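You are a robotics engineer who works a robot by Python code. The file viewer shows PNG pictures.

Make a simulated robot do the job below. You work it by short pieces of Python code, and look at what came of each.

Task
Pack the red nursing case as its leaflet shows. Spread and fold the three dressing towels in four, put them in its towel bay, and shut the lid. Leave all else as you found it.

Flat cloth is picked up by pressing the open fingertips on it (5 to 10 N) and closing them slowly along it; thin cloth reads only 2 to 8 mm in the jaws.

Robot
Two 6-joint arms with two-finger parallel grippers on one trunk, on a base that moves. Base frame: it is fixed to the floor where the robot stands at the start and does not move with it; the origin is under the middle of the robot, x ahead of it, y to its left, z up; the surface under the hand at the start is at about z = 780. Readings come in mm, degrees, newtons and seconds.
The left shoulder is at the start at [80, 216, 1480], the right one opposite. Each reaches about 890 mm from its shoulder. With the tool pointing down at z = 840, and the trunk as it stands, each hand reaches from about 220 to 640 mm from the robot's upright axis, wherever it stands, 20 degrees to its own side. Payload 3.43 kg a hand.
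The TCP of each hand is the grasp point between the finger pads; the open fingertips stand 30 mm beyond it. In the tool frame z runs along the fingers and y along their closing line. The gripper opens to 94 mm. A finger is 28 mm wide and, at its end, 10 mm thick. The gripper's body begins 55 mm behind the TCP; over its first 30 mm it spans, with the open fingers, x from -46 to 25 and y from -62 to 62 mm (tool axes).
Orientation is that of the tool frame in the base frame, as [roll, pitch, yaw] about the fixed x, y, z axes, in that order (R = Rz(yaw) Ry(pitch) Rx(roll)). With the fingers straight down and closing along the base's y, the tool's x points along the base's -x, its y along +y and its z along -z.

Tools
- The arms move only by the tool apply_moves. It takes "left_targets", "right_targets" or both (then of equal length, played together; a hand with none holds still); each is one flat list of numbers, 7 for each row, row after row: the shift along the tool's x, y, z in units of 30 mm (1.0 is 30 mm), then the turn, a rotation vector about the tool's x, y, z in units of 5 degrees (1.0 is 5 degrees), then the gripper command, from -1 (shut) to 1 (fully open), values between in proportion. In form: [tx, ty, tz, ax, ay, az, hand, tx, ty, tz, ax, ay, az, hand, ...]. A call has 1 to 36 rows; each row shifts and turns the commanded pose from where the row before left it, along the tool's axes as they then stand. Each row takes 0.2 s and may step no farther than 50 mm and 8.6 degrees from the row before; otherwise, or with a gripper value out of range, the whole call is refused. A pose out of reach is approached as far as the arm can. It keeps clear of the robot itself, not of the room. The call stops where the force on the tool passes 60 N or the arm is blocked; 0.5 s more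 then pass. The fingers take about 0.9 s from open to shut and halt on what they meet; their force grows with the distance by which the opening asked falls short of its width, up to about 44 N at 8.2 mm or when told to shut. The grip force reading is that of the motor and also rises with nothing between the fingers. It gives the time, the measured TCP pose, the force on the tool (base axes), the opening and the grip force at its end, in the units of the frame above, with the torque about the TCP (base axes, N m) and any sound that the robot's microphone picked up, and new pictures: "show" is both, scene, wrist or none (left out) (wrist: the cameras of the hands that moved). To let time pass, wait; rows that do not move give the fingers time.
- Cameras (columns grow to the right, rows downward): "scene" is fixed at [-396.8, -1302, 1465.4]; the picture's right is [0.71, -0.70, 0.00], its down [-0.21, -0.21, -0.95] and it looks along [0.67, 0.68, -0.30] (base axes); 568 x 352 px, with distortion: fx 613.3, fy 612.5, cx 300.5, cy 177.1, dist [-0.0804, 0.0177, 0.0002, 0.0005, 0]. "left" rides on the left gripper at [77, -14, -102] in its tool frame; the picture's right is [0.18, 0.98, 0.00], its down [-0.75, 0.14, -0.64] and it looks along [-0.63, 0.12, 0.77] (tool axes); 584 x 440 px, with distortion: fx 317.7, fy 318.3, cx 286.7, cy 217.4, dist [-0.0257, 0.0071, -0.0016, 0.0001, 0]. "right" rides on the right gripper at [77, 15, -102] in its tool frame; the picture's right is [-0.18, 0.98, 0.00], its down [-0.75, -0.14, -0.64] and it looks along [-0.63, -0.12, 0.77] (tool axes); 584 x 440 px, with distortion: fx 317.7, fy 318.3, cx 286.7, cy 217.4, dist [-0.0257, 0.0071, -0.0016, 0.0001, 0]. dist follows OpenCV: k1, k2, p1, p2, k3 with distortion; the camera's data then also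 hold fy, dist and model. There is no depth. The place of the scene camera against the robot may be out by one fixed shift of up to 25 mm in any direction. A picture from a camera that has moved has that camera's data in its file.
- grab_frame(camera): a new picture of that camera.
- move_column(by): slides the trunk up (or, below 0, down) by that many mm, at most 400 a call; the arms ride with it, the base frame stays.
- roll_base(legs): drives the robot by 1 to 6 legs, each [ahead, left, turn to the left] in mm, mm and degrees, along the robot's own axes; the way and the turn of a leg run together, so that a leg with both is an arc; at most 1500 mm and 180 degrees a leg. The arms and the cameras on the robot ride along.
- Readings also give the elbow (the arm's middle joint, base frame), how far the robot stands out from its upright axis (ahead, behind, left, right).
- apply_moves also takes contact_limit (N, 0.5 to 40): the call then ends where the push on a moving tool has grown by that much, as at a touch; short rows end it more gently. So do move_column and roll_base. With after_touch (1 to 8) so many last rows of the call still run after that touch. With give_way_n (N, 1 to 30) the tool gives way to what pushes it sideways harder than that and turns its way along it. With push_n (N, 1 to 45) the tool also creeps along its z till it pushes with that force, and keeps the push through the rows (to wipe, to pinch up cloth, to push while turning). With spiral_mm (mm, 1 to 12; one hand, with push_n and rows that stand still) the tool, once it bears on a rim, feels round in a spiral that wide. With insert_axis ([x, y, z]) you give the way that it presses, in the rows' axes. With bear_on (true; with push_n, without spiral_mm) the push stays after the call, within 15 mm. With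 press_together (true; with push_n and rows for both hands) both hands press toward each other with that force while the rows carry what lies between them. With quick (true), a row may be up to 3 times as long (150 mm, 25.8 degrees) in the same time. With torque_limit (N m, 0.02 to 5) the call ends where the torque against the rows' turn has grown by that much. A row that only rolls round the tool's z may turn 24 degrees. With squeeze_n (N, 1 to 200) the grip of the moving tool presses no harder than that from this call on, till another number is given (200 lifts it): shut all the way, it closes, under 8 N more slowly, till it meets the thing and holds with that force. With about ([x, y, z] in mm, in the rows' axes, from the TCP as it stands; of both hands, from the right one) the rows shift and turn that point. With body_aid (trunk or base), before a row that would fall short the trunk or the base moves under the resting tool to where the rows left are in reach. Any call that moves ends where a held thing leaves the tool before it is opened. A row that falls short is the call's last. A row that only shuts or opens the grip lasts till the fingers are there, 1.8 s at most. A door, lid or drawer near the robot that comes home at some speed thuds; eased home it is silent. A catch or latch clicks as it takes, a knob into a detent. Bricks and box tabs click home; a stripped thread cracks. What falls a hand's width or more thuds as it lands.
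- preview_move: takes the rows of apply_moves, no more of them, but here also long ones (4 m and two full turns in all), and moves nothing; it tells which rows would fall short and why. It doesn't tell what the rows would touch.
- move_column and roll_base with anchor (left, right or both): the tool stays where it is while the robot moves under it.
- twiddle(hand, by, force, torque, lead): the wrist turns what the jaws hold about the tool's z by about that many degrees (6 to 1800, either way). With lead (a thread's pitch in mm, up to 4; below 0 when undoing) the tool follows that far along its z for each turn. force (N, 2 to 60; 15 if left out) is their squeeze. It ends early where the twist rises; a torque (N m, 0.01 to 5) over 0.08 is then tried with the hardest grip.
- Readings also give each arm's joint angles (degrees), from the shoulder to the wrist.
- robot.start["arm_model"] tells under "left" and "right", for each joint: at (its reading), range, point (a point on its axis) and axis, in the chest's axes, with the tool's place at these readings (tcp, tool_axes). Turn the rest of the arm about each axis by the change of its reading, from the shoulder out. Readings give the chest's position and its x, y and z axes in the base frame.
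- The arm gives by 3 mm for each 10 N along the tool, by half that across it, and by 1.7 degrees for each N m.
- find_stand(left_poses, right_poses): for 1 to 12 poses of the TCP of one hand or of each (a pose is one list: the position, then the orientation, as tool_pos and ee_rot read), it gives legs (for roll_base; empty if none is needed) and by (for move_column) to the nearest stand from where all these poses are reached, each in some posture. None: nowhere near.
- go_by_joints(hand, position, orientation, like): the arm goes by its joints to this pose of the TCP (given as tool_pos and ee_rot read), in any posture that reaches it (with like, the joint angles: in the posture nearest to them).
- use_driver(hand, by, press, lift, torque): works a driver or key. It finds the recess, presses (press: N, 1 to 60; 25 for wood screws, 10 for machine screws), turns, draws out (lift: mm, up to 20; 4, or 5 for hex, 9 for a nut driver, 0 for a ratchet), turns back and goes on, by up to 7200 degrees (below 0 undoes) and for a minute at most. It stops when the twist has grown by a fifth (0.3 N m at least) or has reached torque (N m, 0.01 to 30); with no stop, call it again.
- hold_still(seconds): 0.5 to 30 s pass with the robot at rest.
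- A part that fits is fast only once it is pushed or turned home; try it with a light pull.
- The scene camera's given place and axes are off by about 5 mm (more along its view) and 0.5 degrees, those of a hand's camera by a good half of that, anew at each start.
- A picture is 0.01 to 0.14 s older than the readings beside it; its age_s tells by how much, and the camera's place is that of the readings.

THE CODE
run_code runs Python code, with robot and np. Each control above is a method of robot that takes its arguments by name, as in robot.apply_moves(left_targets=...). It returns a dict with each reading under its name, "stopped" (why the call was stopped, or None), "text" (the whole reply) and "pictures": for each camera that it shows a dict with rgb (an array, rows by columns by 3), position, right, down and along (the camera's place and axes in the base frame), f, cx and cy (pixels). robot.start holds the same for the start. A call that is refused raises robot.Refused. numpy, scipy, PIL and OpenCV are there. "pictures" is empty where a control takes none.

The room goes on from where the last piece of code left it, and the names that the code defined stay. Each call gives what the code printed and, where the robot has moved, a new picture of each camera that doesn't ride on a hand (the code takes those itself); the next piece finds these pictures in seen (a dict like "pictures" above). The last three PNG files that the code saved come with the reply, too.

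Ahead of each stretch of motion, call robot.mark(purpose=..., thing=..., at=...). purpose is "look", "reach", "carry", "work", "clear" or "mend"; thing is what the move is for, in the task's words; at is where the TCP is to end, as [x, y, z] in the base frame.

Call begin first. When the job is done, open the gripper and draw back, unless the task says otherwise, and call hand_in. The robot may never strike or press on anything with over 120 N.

Request:
begin()

```text
The code runs in /workdir/runs/start0.
time: 0.0
left_tool_pos: [643.7, 164.6, 1122.2]
left_ee_rot: [180.0, 0.0, -180.0]
left_contact_force: [0.0, 0.0, 0.0]
left_wrist_torque: [0.0, 0.0, 0.0]
left_finger_gap: 94.0
left_grasp_force: 0.1
left_joint angles: [-5.2, 40.2, 0.0, 74.8, 0.0, -115.0, 5.2]
left_elbow: [341.0, 192.0, 1227.0]
right_tool_pos: [389.1, -248.4, 1000.3]
right_ee_rot: [180.0, 0.1, -179.9]
right_contact_force: [0.0, 0.0, 0.0]
right_wrist_torque: [0.0, 0.0, 0.0]
right_finger_gap: 94.0
right_grasp_force: 0.1
right_joint angles: [6.1, -5.3, 0.0, 118.3, 0.0, -112.8, -6.1]
right_elbow: [83.0, -216.0, 1116.0]
trunk travel left (down, up): [-811.0, 29.0]
robot x, y, heading: [-1.5, -0.3, -0.0]
stands out: [690.0, 330.0, 300.0, 310.0]
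chest position: [0.3, -0.0, 1479.8]
chest axes: [[1.0, 0.0, -0.0002], [0.0, 1.0, 0.0], [0.0002, 0.0, 1.0]]
at 0 s; pictures: scene
```

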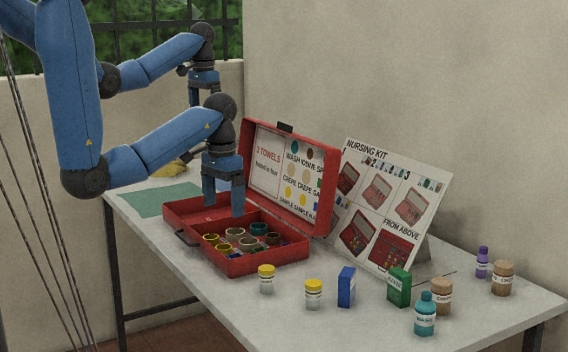

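```python
from PIL import Image
import cv2, json
print(robot.start.keys())
print(robot.start['arm_model'])
def save(p,name,s=2):
    im=Image.fromarray(p['rgb'].astype(np.uint8)); im=im.resize((int(im.width*s),int(im.height*s)),Image.LANCZOS); im.save(name)
P0={}
for c in ['scene','left','right']:
    r=robot.grab_frame(camera=c)
    print(r.keys())
    p=r['pictures'][c]; P0[c]=p
    print({k:v for k,v in p.items() if k!='rgb'})
    save(p,c+'.png',3 if c=='scene' else 2)
```

```text
dict_keys(['stopped', 'text', 'time', 'left_tool_pos', 'left_ee_rot', 'left_contact_force', 'left_wrist_torque', 'left_finger_gap', 'left_grasp_force', 'left_joint angles', 'left_elbow', 'right_tool_pos', 'right_ee_rot', 'right_contact_force', 'right_wrist_torque', 'right_finger_gap', 'right_grasp_force', 'right_joint angles', 'right_elbow', 'trunk travel left (down, up)', 'robot x, y, heading', 'stands out', 'chest position', 'chest axes', 'pictures', 'arm_model'])
{'left': {'at': [-5.17, 40.19, 0.0, 74.8, 0.0, -114.97, 5.17], 'range': [[-107.0, 107.0], [-66.0, 124.0], [0.0, 0.0], [2.0, 147.0], [-164.0, 164.0], [-115.0, 115.0], [-172.0, 172.0]], 'point': [[79.6, 215.7, 102.1], [79.7, 215.7, 0.2], [149.6, 209.3, -82.8], [340.8, 192.0, -252.7], [448.1, 182.3, -243.3], [643.0, 164.7, -152.0], [643.1, 164.7, -222.0]], 'axis': [[-0.0002, 0.0, 1.0], [-0.0901, -0.9959, 0.0], [0.0, 0.0, 0.0], [-0.0901, -0.9959, 0.0], [-0.9026, 0.0817, -0.4226], [-0.0901, -0.9959, 0.0001], [-0.0005, 0.0001, 1.0]], 'slides': [False, False, False, False, False, False, False], 'tcp': [643.1, 164.7, -357.0], 'tool_axes': [[-1.0, 0.0001, -0.0005], [0.0001, 1.0, -0.0001], [0.0005, -0.0001, -1.0]]}, 'right': {'at': [6.08, -5.32, 0.0, 118.29, 0.03, -112.81, -6.12], 'range': [[-107.0, 107.0], [-66.0, 124.0], [0.0, 0.0], [2.0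, 147.0], [-164.0, 164.0], [-115.0, 115.0], [-172.0, 172.0]], 'point': [[79.6, -215.6, 102.1], [79.7, -215.6, 0.2], [69.7, -214.5, -108.0], [83.0, -216.0, -364.1], [190.4, -227.4, -358.5], [388.0, -248.4, -274.1], [388.3, -248.4, -344.1]], 'axis': [[0.0002, 0.0, -1.0], [-0.1058, -0.9944, 0.0], [0.0, 0.0, 0.0], [-0.1058, -0.9944, 0.0], [0.9154, -0.0974, 0.3905], [-0.1056, -0.9944, -0.0006], [0.0031, 0.0002, -1.0]], 'slides': [False, False, False, False, False, False, False], 'tcp': [388.7, -248.4, -479.1], 'tool_axes': [[-1.0, -0.001, -0.0031], [-0.001, 1.0, 0.0002], [0.0031, 0.0002, -1.0]]}}
dict_keys(['stopped', 'text', 'taken', 'pictures'])
{'position': array([ -396.8, -1302. ,  1465.4]), 'right': array([ 0.7106, -0.7036,  0.    ]), 'down': array([-0.2118, -0.2139, -0.9536]), 'along': array([ 0.6709,  0.6776, -0.3011]), 'f': 613.3, 'cx': 300.5, 'cy': 177.1, 'fy': 612.5, 'dist': array([-0.0804,  0.0177,  0.0002,  0.0005,  0.    ]), 'model': 'radial', 'age_s': 0.059}
dict_keys(['stopped', 'text', 'taken', 'pictures'])
{'position': array([ 565.4,  150.2, 1223.5]), 'right': array([-1.840e-01,  9.829e-01,  1.000e-04]), 'down': array([0.7535, 0.141 , 0.6421]), 'along': array([ 0.6312,  0.1182, -0.7666]), 'f': 317.7, 'cx': 286.7, 'cy': 217.4, 'fy': 318.3, 'dist': array([-0.0257,  0.0071, -0.0016,  0.0001,  0.    ]), 'model': 'radial', 'age_s': 0.015}
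dict_keys(['stopped', 'text', 'taken', 'pictures'])
{'position': array([ 311.9, -233.3, 1102.3]), 'right': array([1.831e-01, 9.831e-01, 8.000e-04]), 'down': array([ 0.7521, -0.1405,  0.6439]), 'along': array([ 0.6331, -0.1172, -0.7651]), 'f': 317.7, 'cx': 286.7, 'cy': 217.4, 'fy': 318.3, 'dist': array([-0.0257,  0.0071, -0.0016,  0.0001,  0.    ]), 'model': 'radial', 'age_s': 0.017}
at 0 s; pictures: scene.png, left.png, right.png
```

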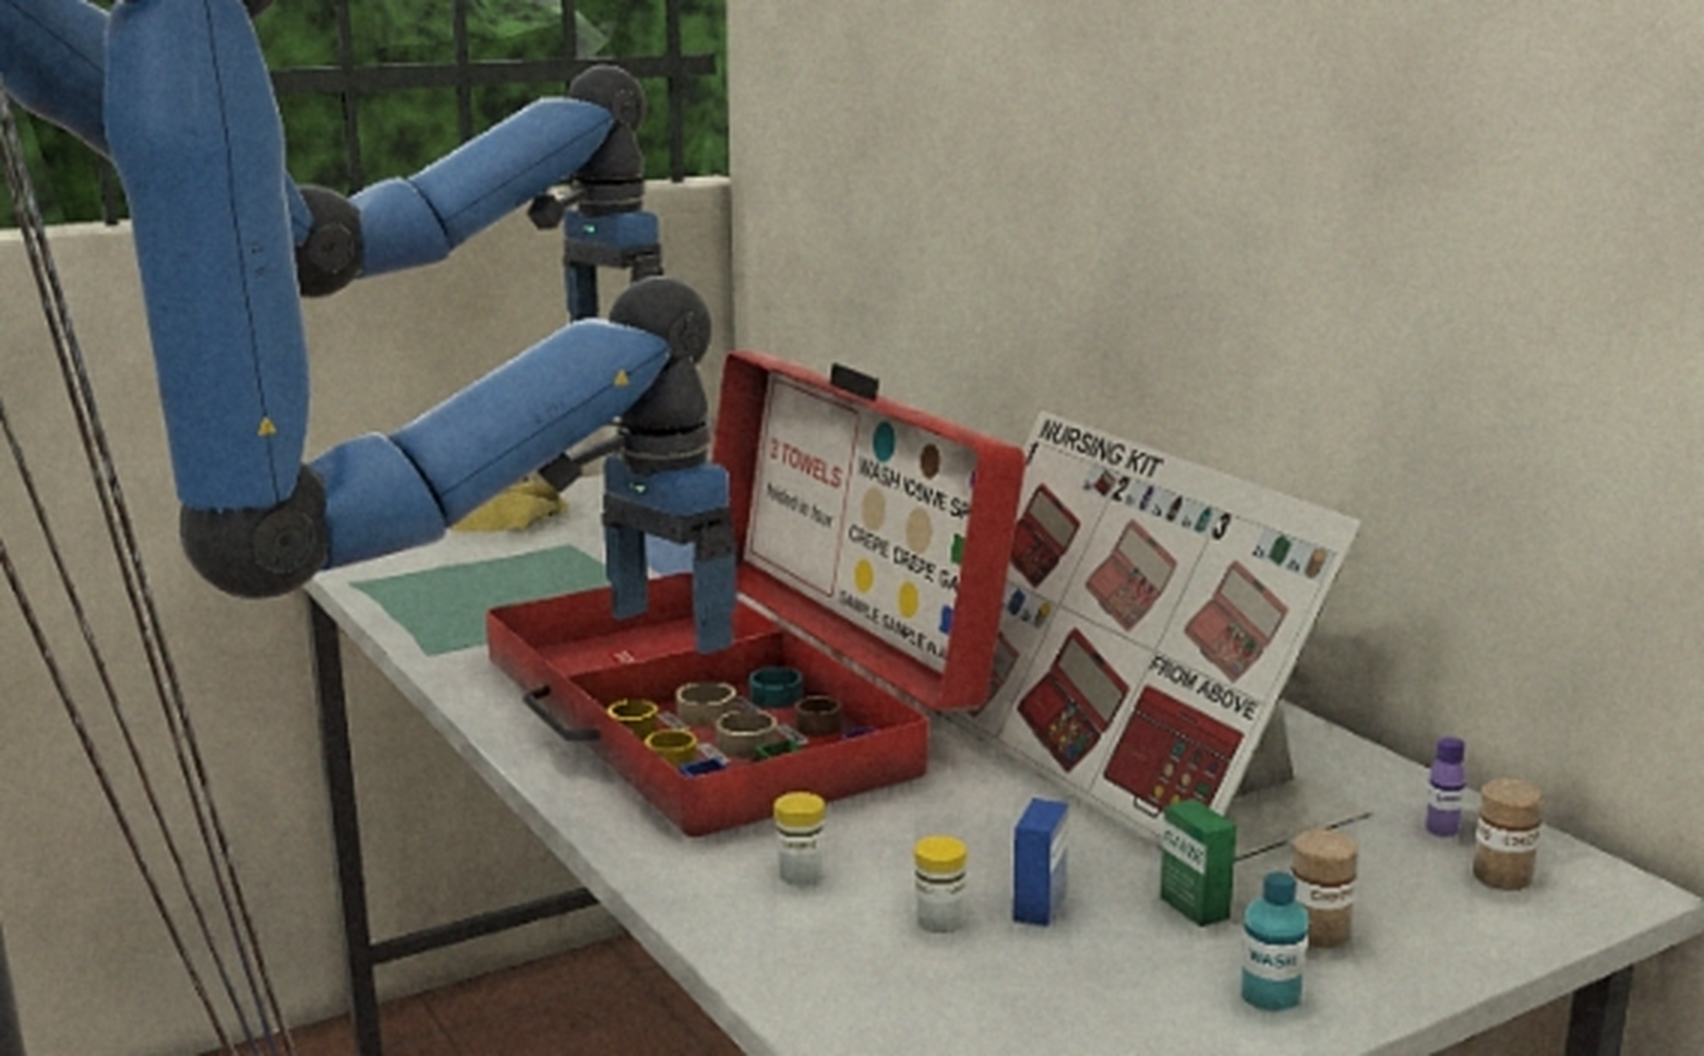

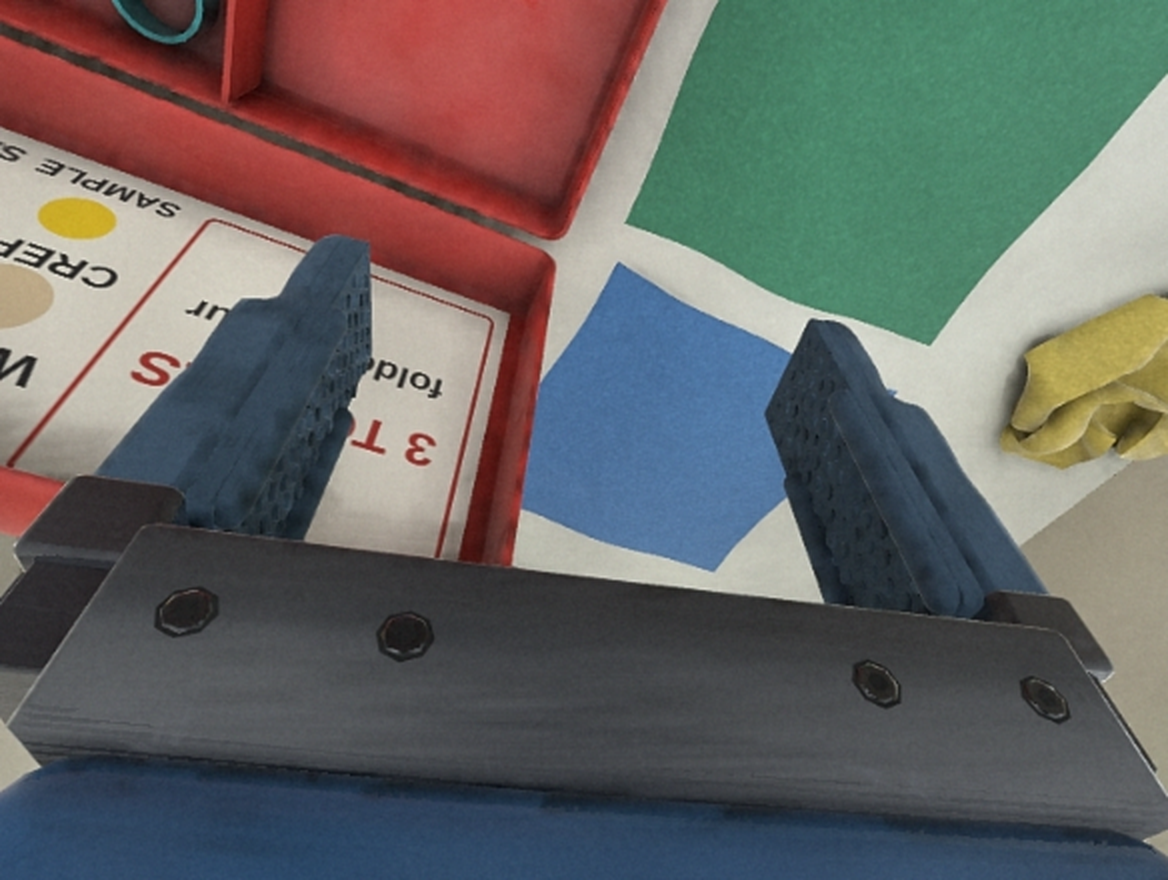

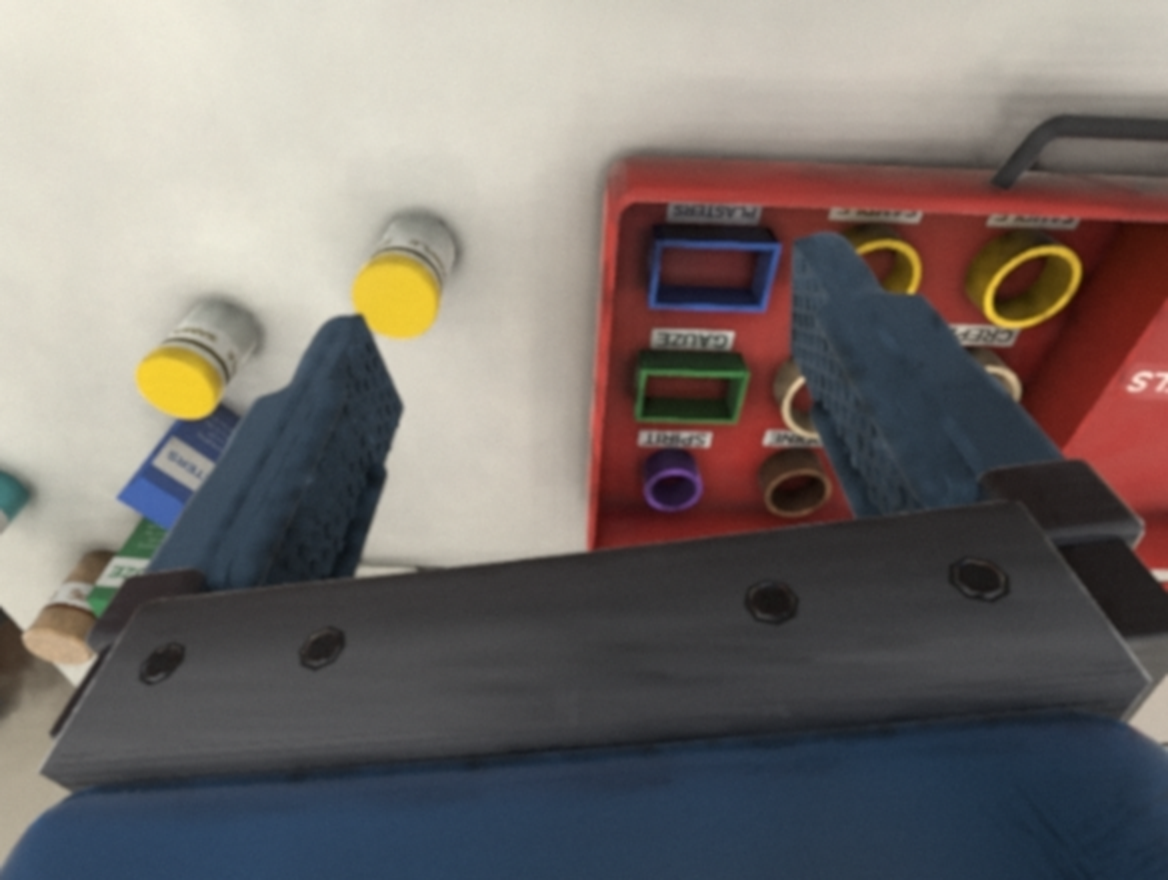

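```python
def avg(c,n=8):
    ps=[robot.grab_frame(camera=c)['pictures'][c] for i in range(n)]
    p=dict(ps[-1]); p['rgb']=np.mean([q['rgb'].astype(float) for q in ps],0).round().astype(np.uint8); return p
S0=avg('scene',24)
def crop(p,box,name,s=6,grid=0):
    im=Image.fromarray(p['rgb']).crop(box); im=im.resize((int(im.width*s),int(im.height*s)),Image.BICUBIC)
    if grid:
        from PIL import ImageDraw
        d=ImageDraw.Draw(im)
        for u in range((box[0]//grid+1)*grid,box[2],grid):
            x=(u-box[0]+.5)*s; d.line([(x,0),(x,8)],fill=(255,0,255)); d.text((x+2,8),str(u),fill=(255,0,255))
        for v in range((box[1]//grid+1)*grid,box[3],grid):
            y=(v-box[1]+.5)*s; d.line([(0,y),(8,y)],fill=(255,0,255)); d.text((10,y-4),str(v),fill=(255,0,255))
        for u in range((box[0]//grid+1)*grid,box[2],grid):
            for v in range((box[1]//grid+1)*grid,box[3],grid):
                x=(u-box[0]+.5)*s;y=(v-box[1]+.5)*s
                d.ellipse([x-1,y-1,x+1,y+1],fill=(255,0,255))
    im.save(name)
crop(S0,(310,125,470,295),'a.png',8)
crop(S0,(240,220,568,352),'b.png',5)
crop(S0,(90,110,350,290),'c.png',6)
```

```text
at 0 s; pictures: a.png, b.png, c.png
```

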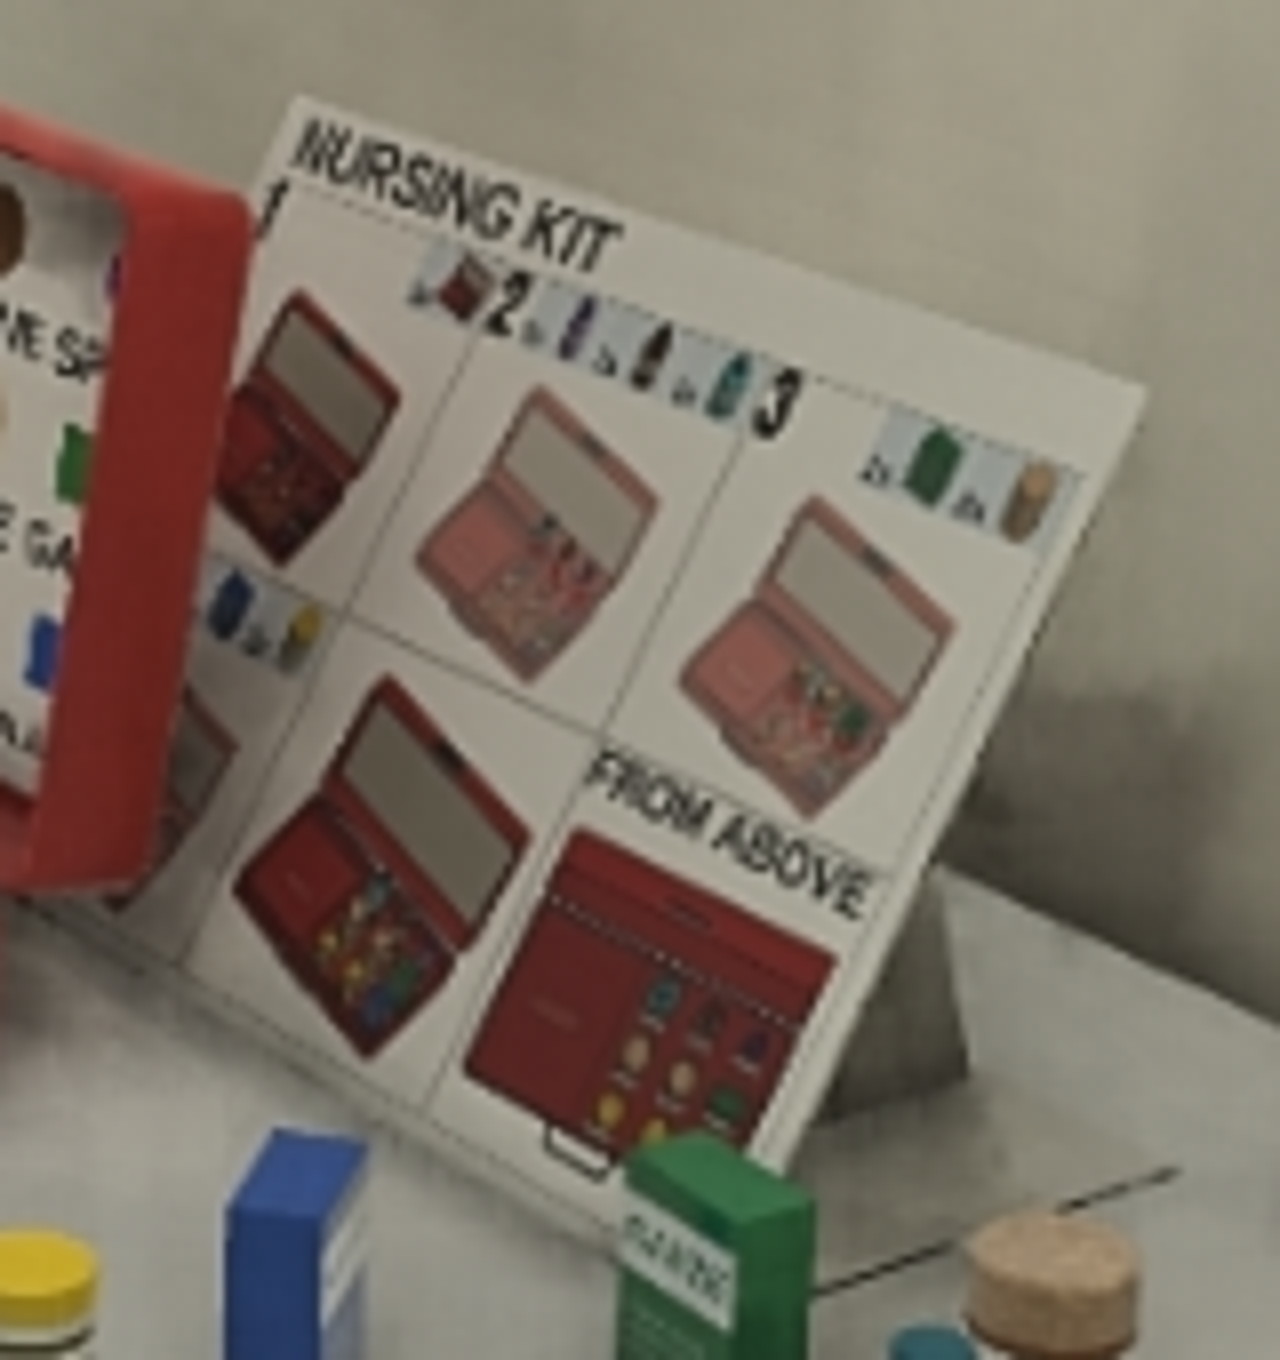

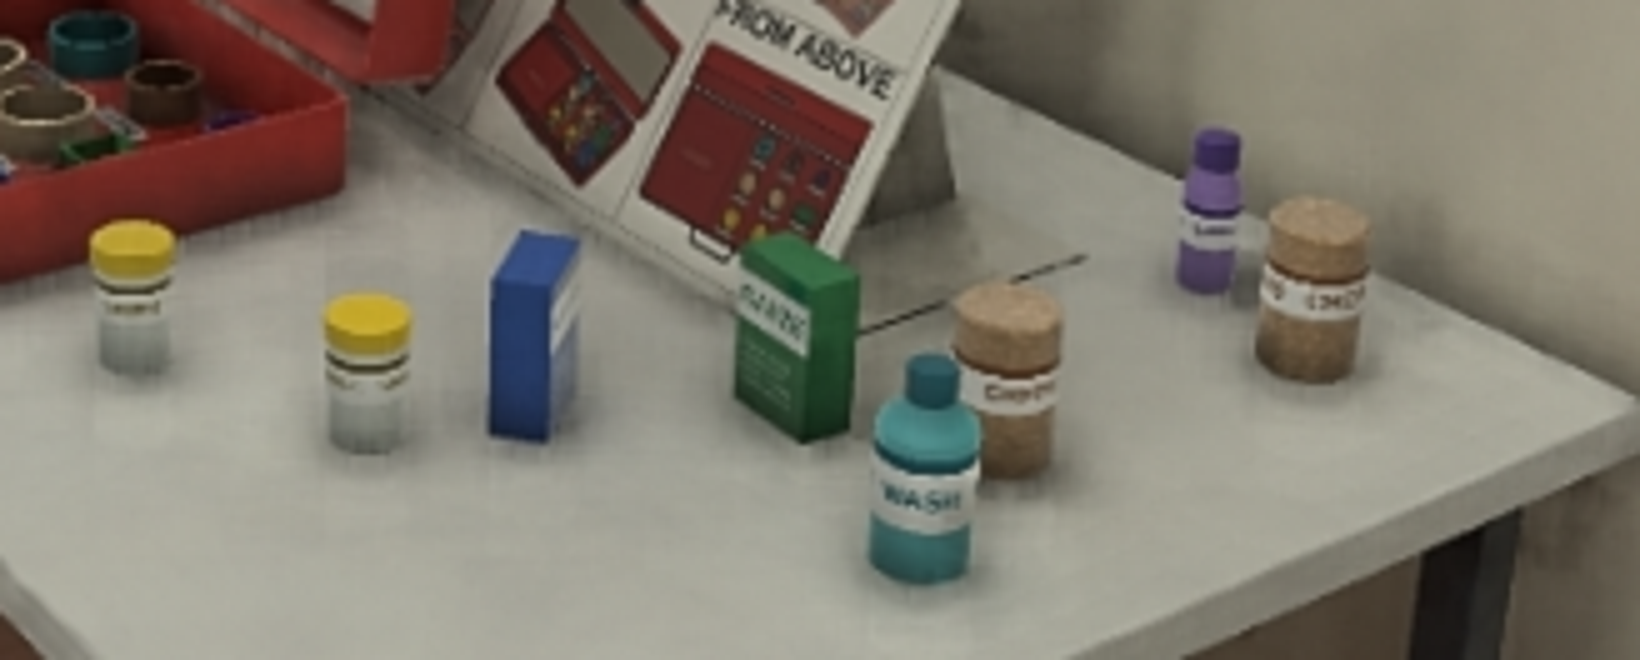

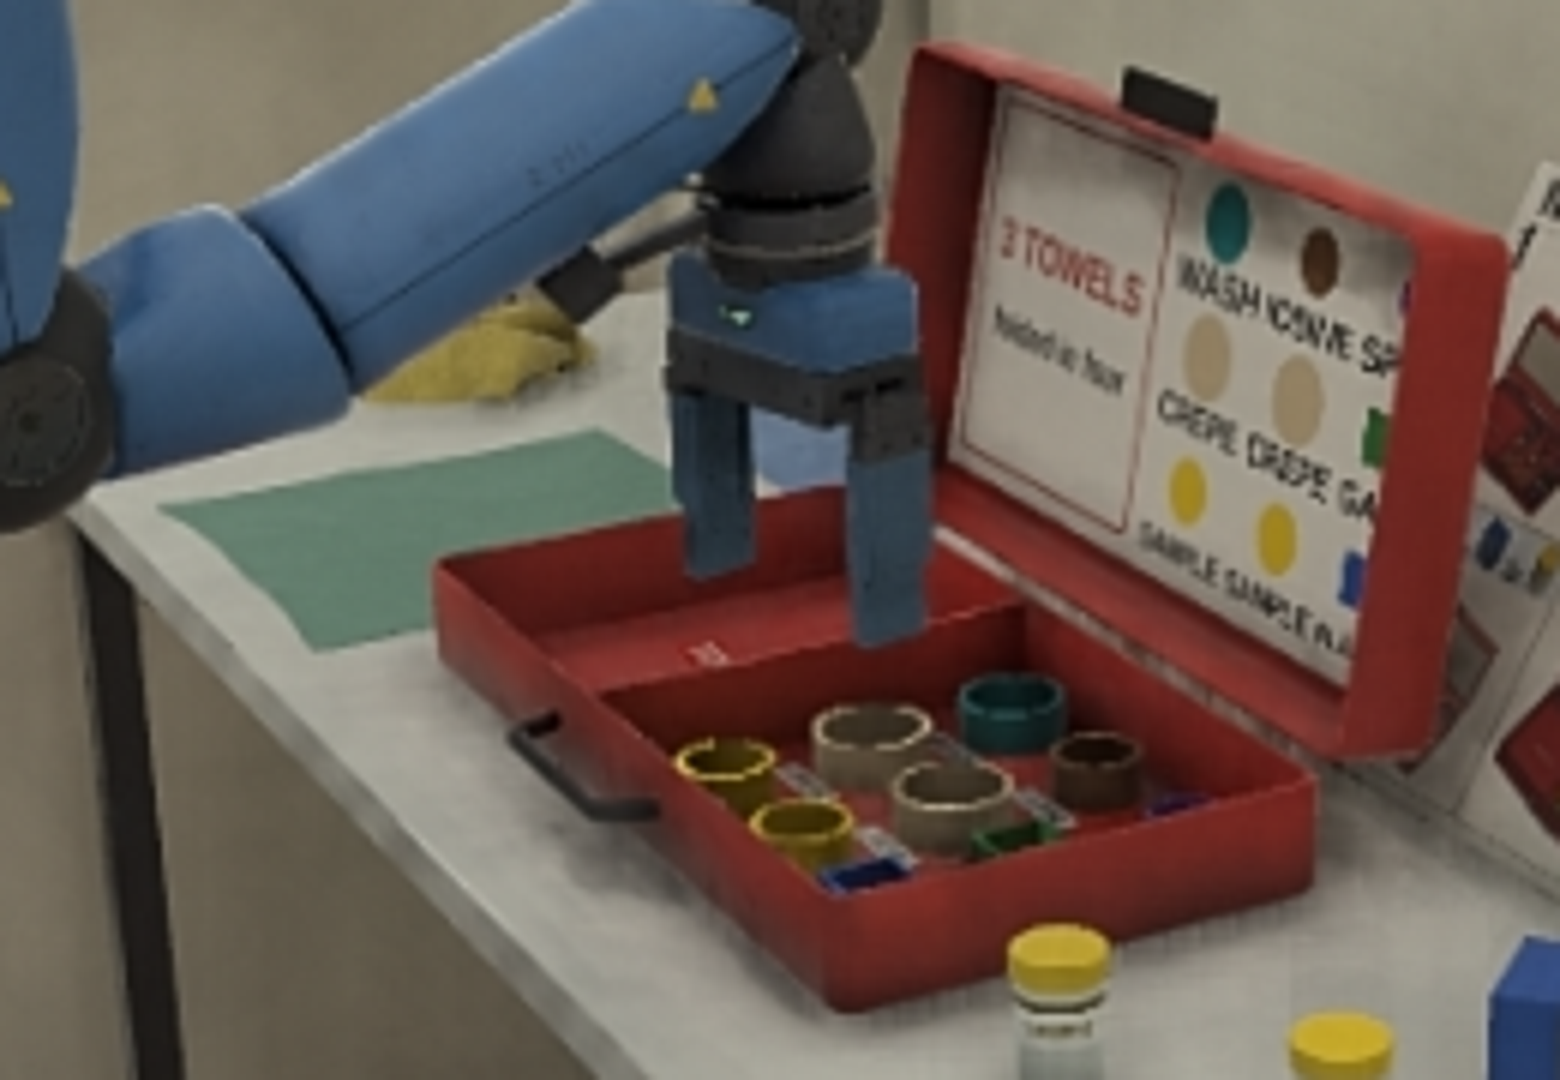

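```python
from scipy.spatial.transform import Rotation as Rot
np.set_printoptions(precision=1,suppress=True,linewidth=160)
def K(p): return np.array([[p['f'],0,p['cx']],[0,p['fy'],p['cy']],[0,0,1.]])
def Rc(p): return np.array([p['right'],p['down'],p['along']])
def ray(p,uv):
    n=cv2.undistortPoints(np.array([[uv]],float),K(p),np.array(p['dist'],float))[0,0]
    d=Rc(p).T@np.array([n[0],n[1],1]); return d/np.linalg.norm(d)
def bp(p,uv,z):
    d=ray(p,uv); o=np.array(p['position']); return o+d*(z-o[2])/d[2]
def proj(p,X):
    X=np.atleast_2d(np.array(X,float)); c=(X-p['position'])@Rc(p).T
    uv,_=cv2.projectPoints(c,np.zeros(3),np.zeros(3),K(p),np.array(p['dist'],float)); return uv.reshape(-1,2)
def tri(*obs):
    A=np.zeros((3,3));b=np.zeros(3)
    for p,uv in obs:
        d=ray(p,uv);M=np.eye(3)-np.outer(d,d);A+=M;b+=M@p['position']
    X=np.linalg.solve(A,b)
    return X,[float(np.linalg.norm(np.cross(X-p['position'],ray(p,uv)))) for p,uv in obs]
def ortho(p,z,xr,yr,name,s=2,grid=50,pts=None,ret=False):
    # top view: x up, y left
    xs=np.arange(xr[1],xr[0],-1/s); ys=np.arange(yr[1],yr[0],-1/s)
    Y,X=np.meshgrid(ys,xs); W=np.stack([X,Y,np.full_like(X,z)],-1).reshape(-1,3)
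    c=(W-p['position'])@Rc(p).T; x=c[:,0]/c[:,2];y=c[:,1]/c[:,2];r2=x*x+y*y
    k1,k2,p1,p2,k3=p['dist']; f=1+k1*r2+k2*r2*r2
    u=p['f']*(x*f+2*p1*x*y+p2*(r2+2*x*x))+p['cx']; v=p['fy']*(y*f+p1*(r2+2*y*y)+2*p2*x*y)+p['cy']
    bad=(c[:,2]<=0)|(r2>2.5);u[bad]=-10
    im=cv2.remap(p['rgb'],u.reshape(X.shape).astype(np.float32),v.reshape(X.shape).astype(np.float32),cv2.INTER_CUBIC)
    if ret: return im
    from PIL import ImageDraw
    I=Image.fromarray(im); d=ImageDraw.Draw(I,'RGBA')
    for gx in range(int(np.ceil(xr[0]/grid))*grid,int(xr[1])+1,grid):
        r=(xr[1]-gx)*s; d.line([(0,r),(I.width,r)],fill=(255,0,255,60)); d.text((2,r),str(gx),fill=(255,0,255,255))
    for gy in range(int(np.ceil(yr[0]/grid))*grid,int(yr[1])+1,grid):
        cc=(yr[1]-gy)*s; d.line([(cc,0),(cc,I.height)],fill=(255,0,255,60)); d.text((cc+2,2),str(gy),fill=(255,0,255,255))
    for q in (pts if pts is not None else []):
        r=(xr[1]-q[0])*s;cc=(yr[1]-q[1])*s; d.ellipse([cc-3,r-3,cc+3,r+3],outline=(255,255,0,255))
    I.save(name)
L0=avg('left');R0=avg('right')
ortho(S0,780,(150,900),(-900,800),'a.png',1)
ortho(L0,780,(200,900),(-100,800),'b.png',1.5)
ortho(R0,780,(150,800),(-800,100),'c.png',1.5)
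```

```text
at 0 s; pictures: a.png, b.png, c.png
```

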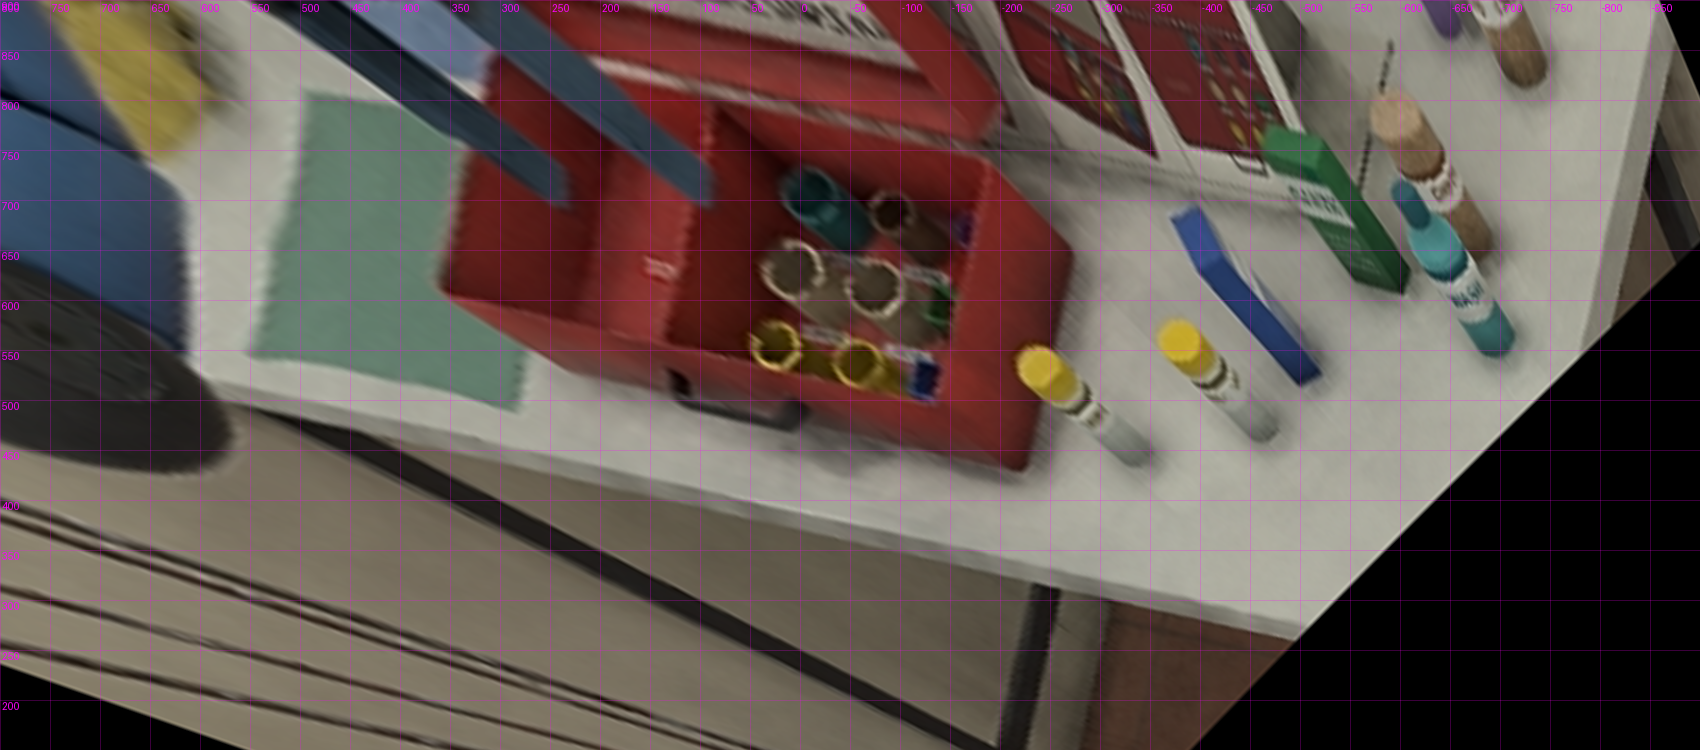

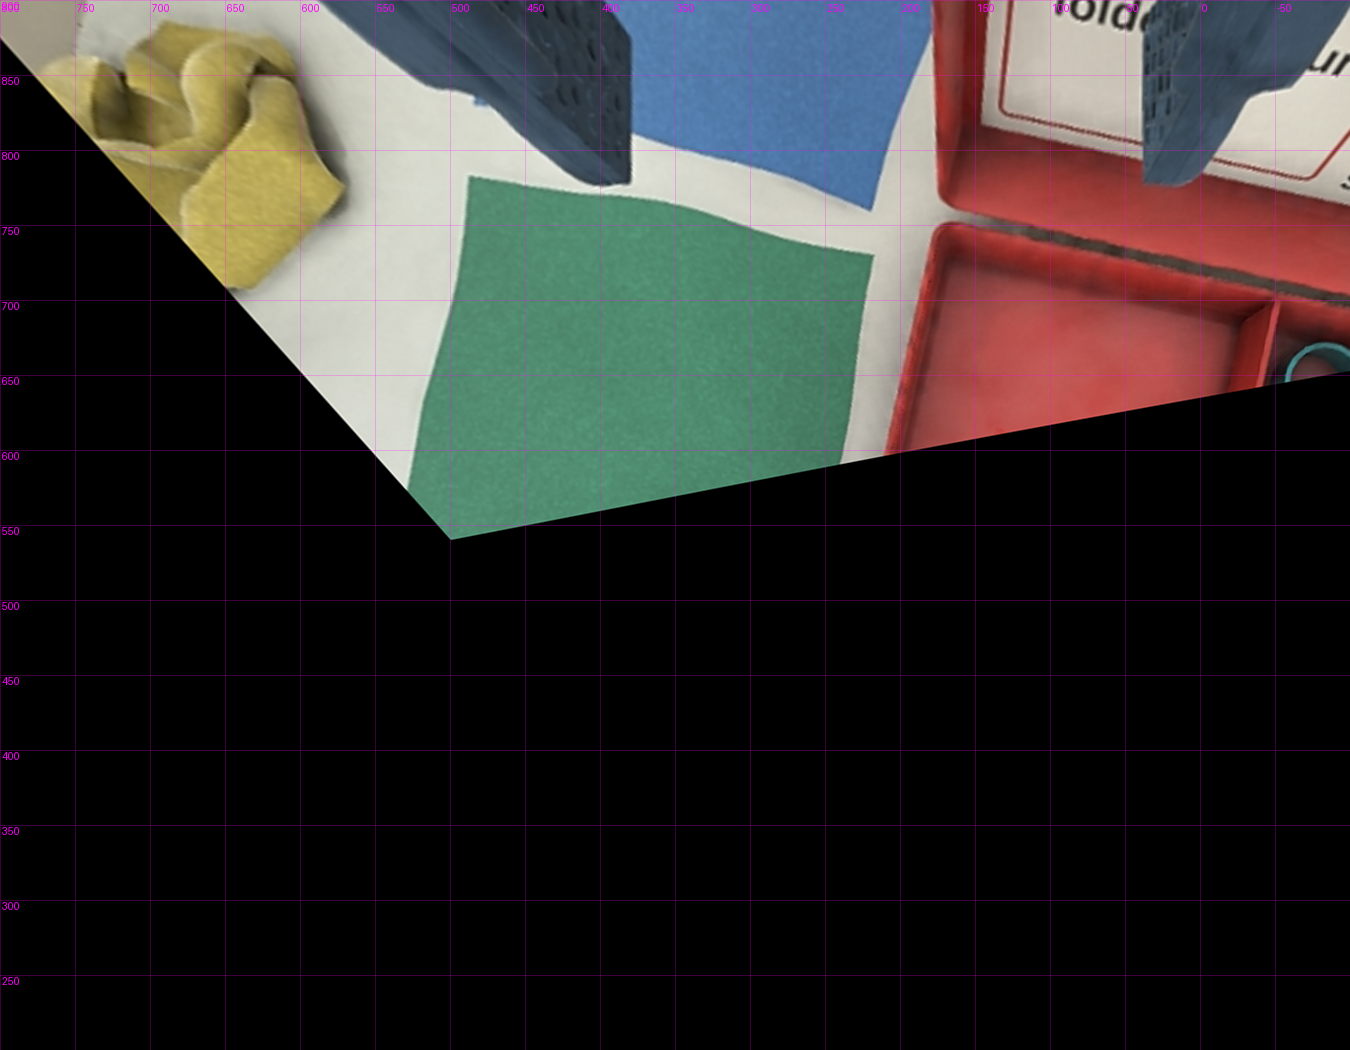

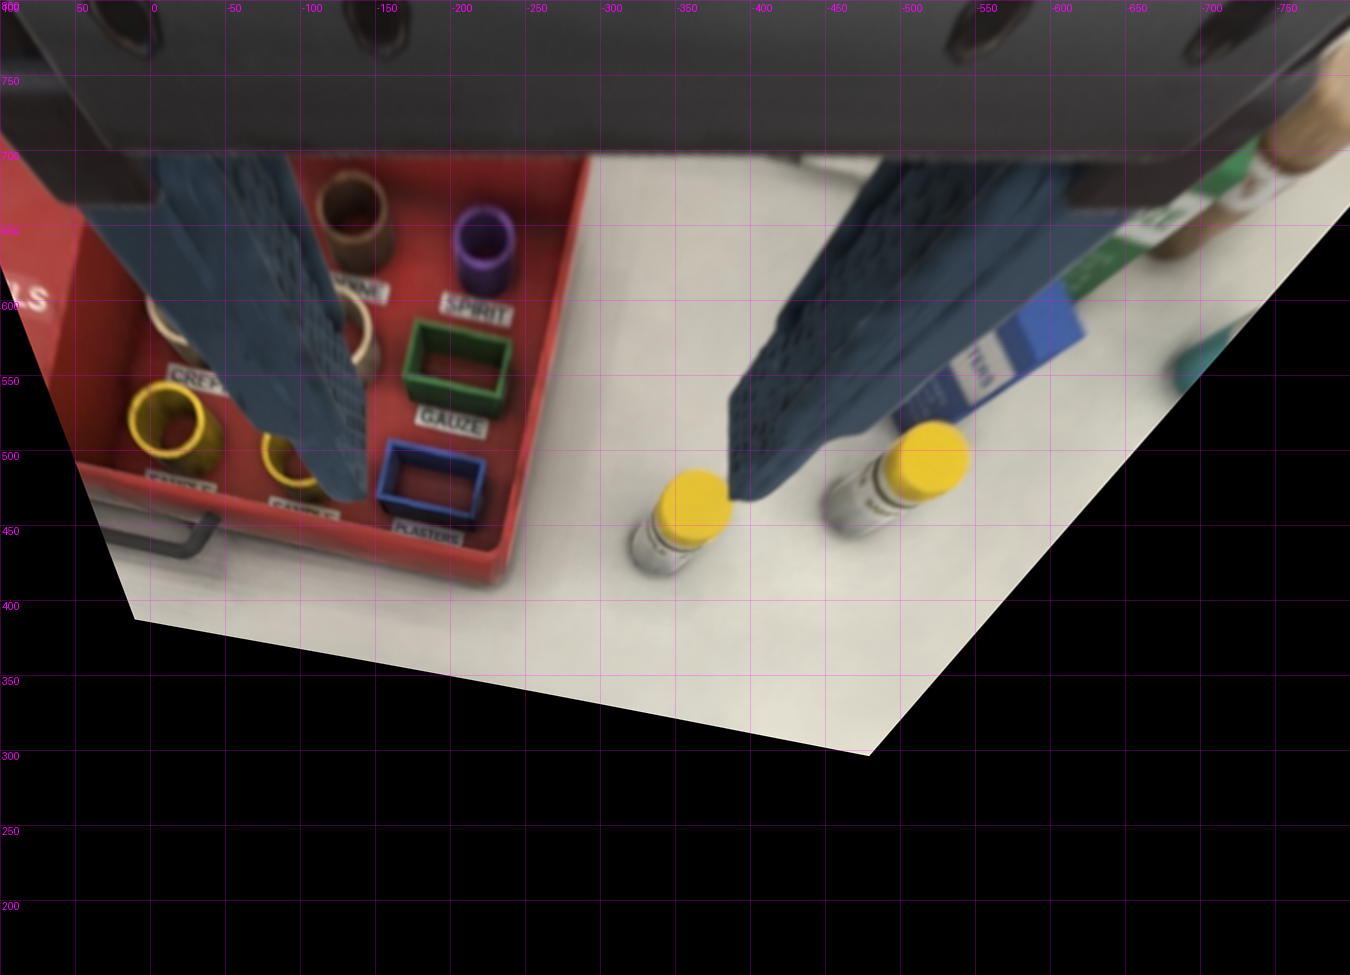

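```python
crop(R0,(0,80,260,400),'a.png',4,20)
crop(R0,(280,40,584,300),'b.png',5,20)
crop(S0,(150,110,350,290),'c.png',7,10)
```

```text
at 0 s; pictures: a.png, b.png, c.png
```

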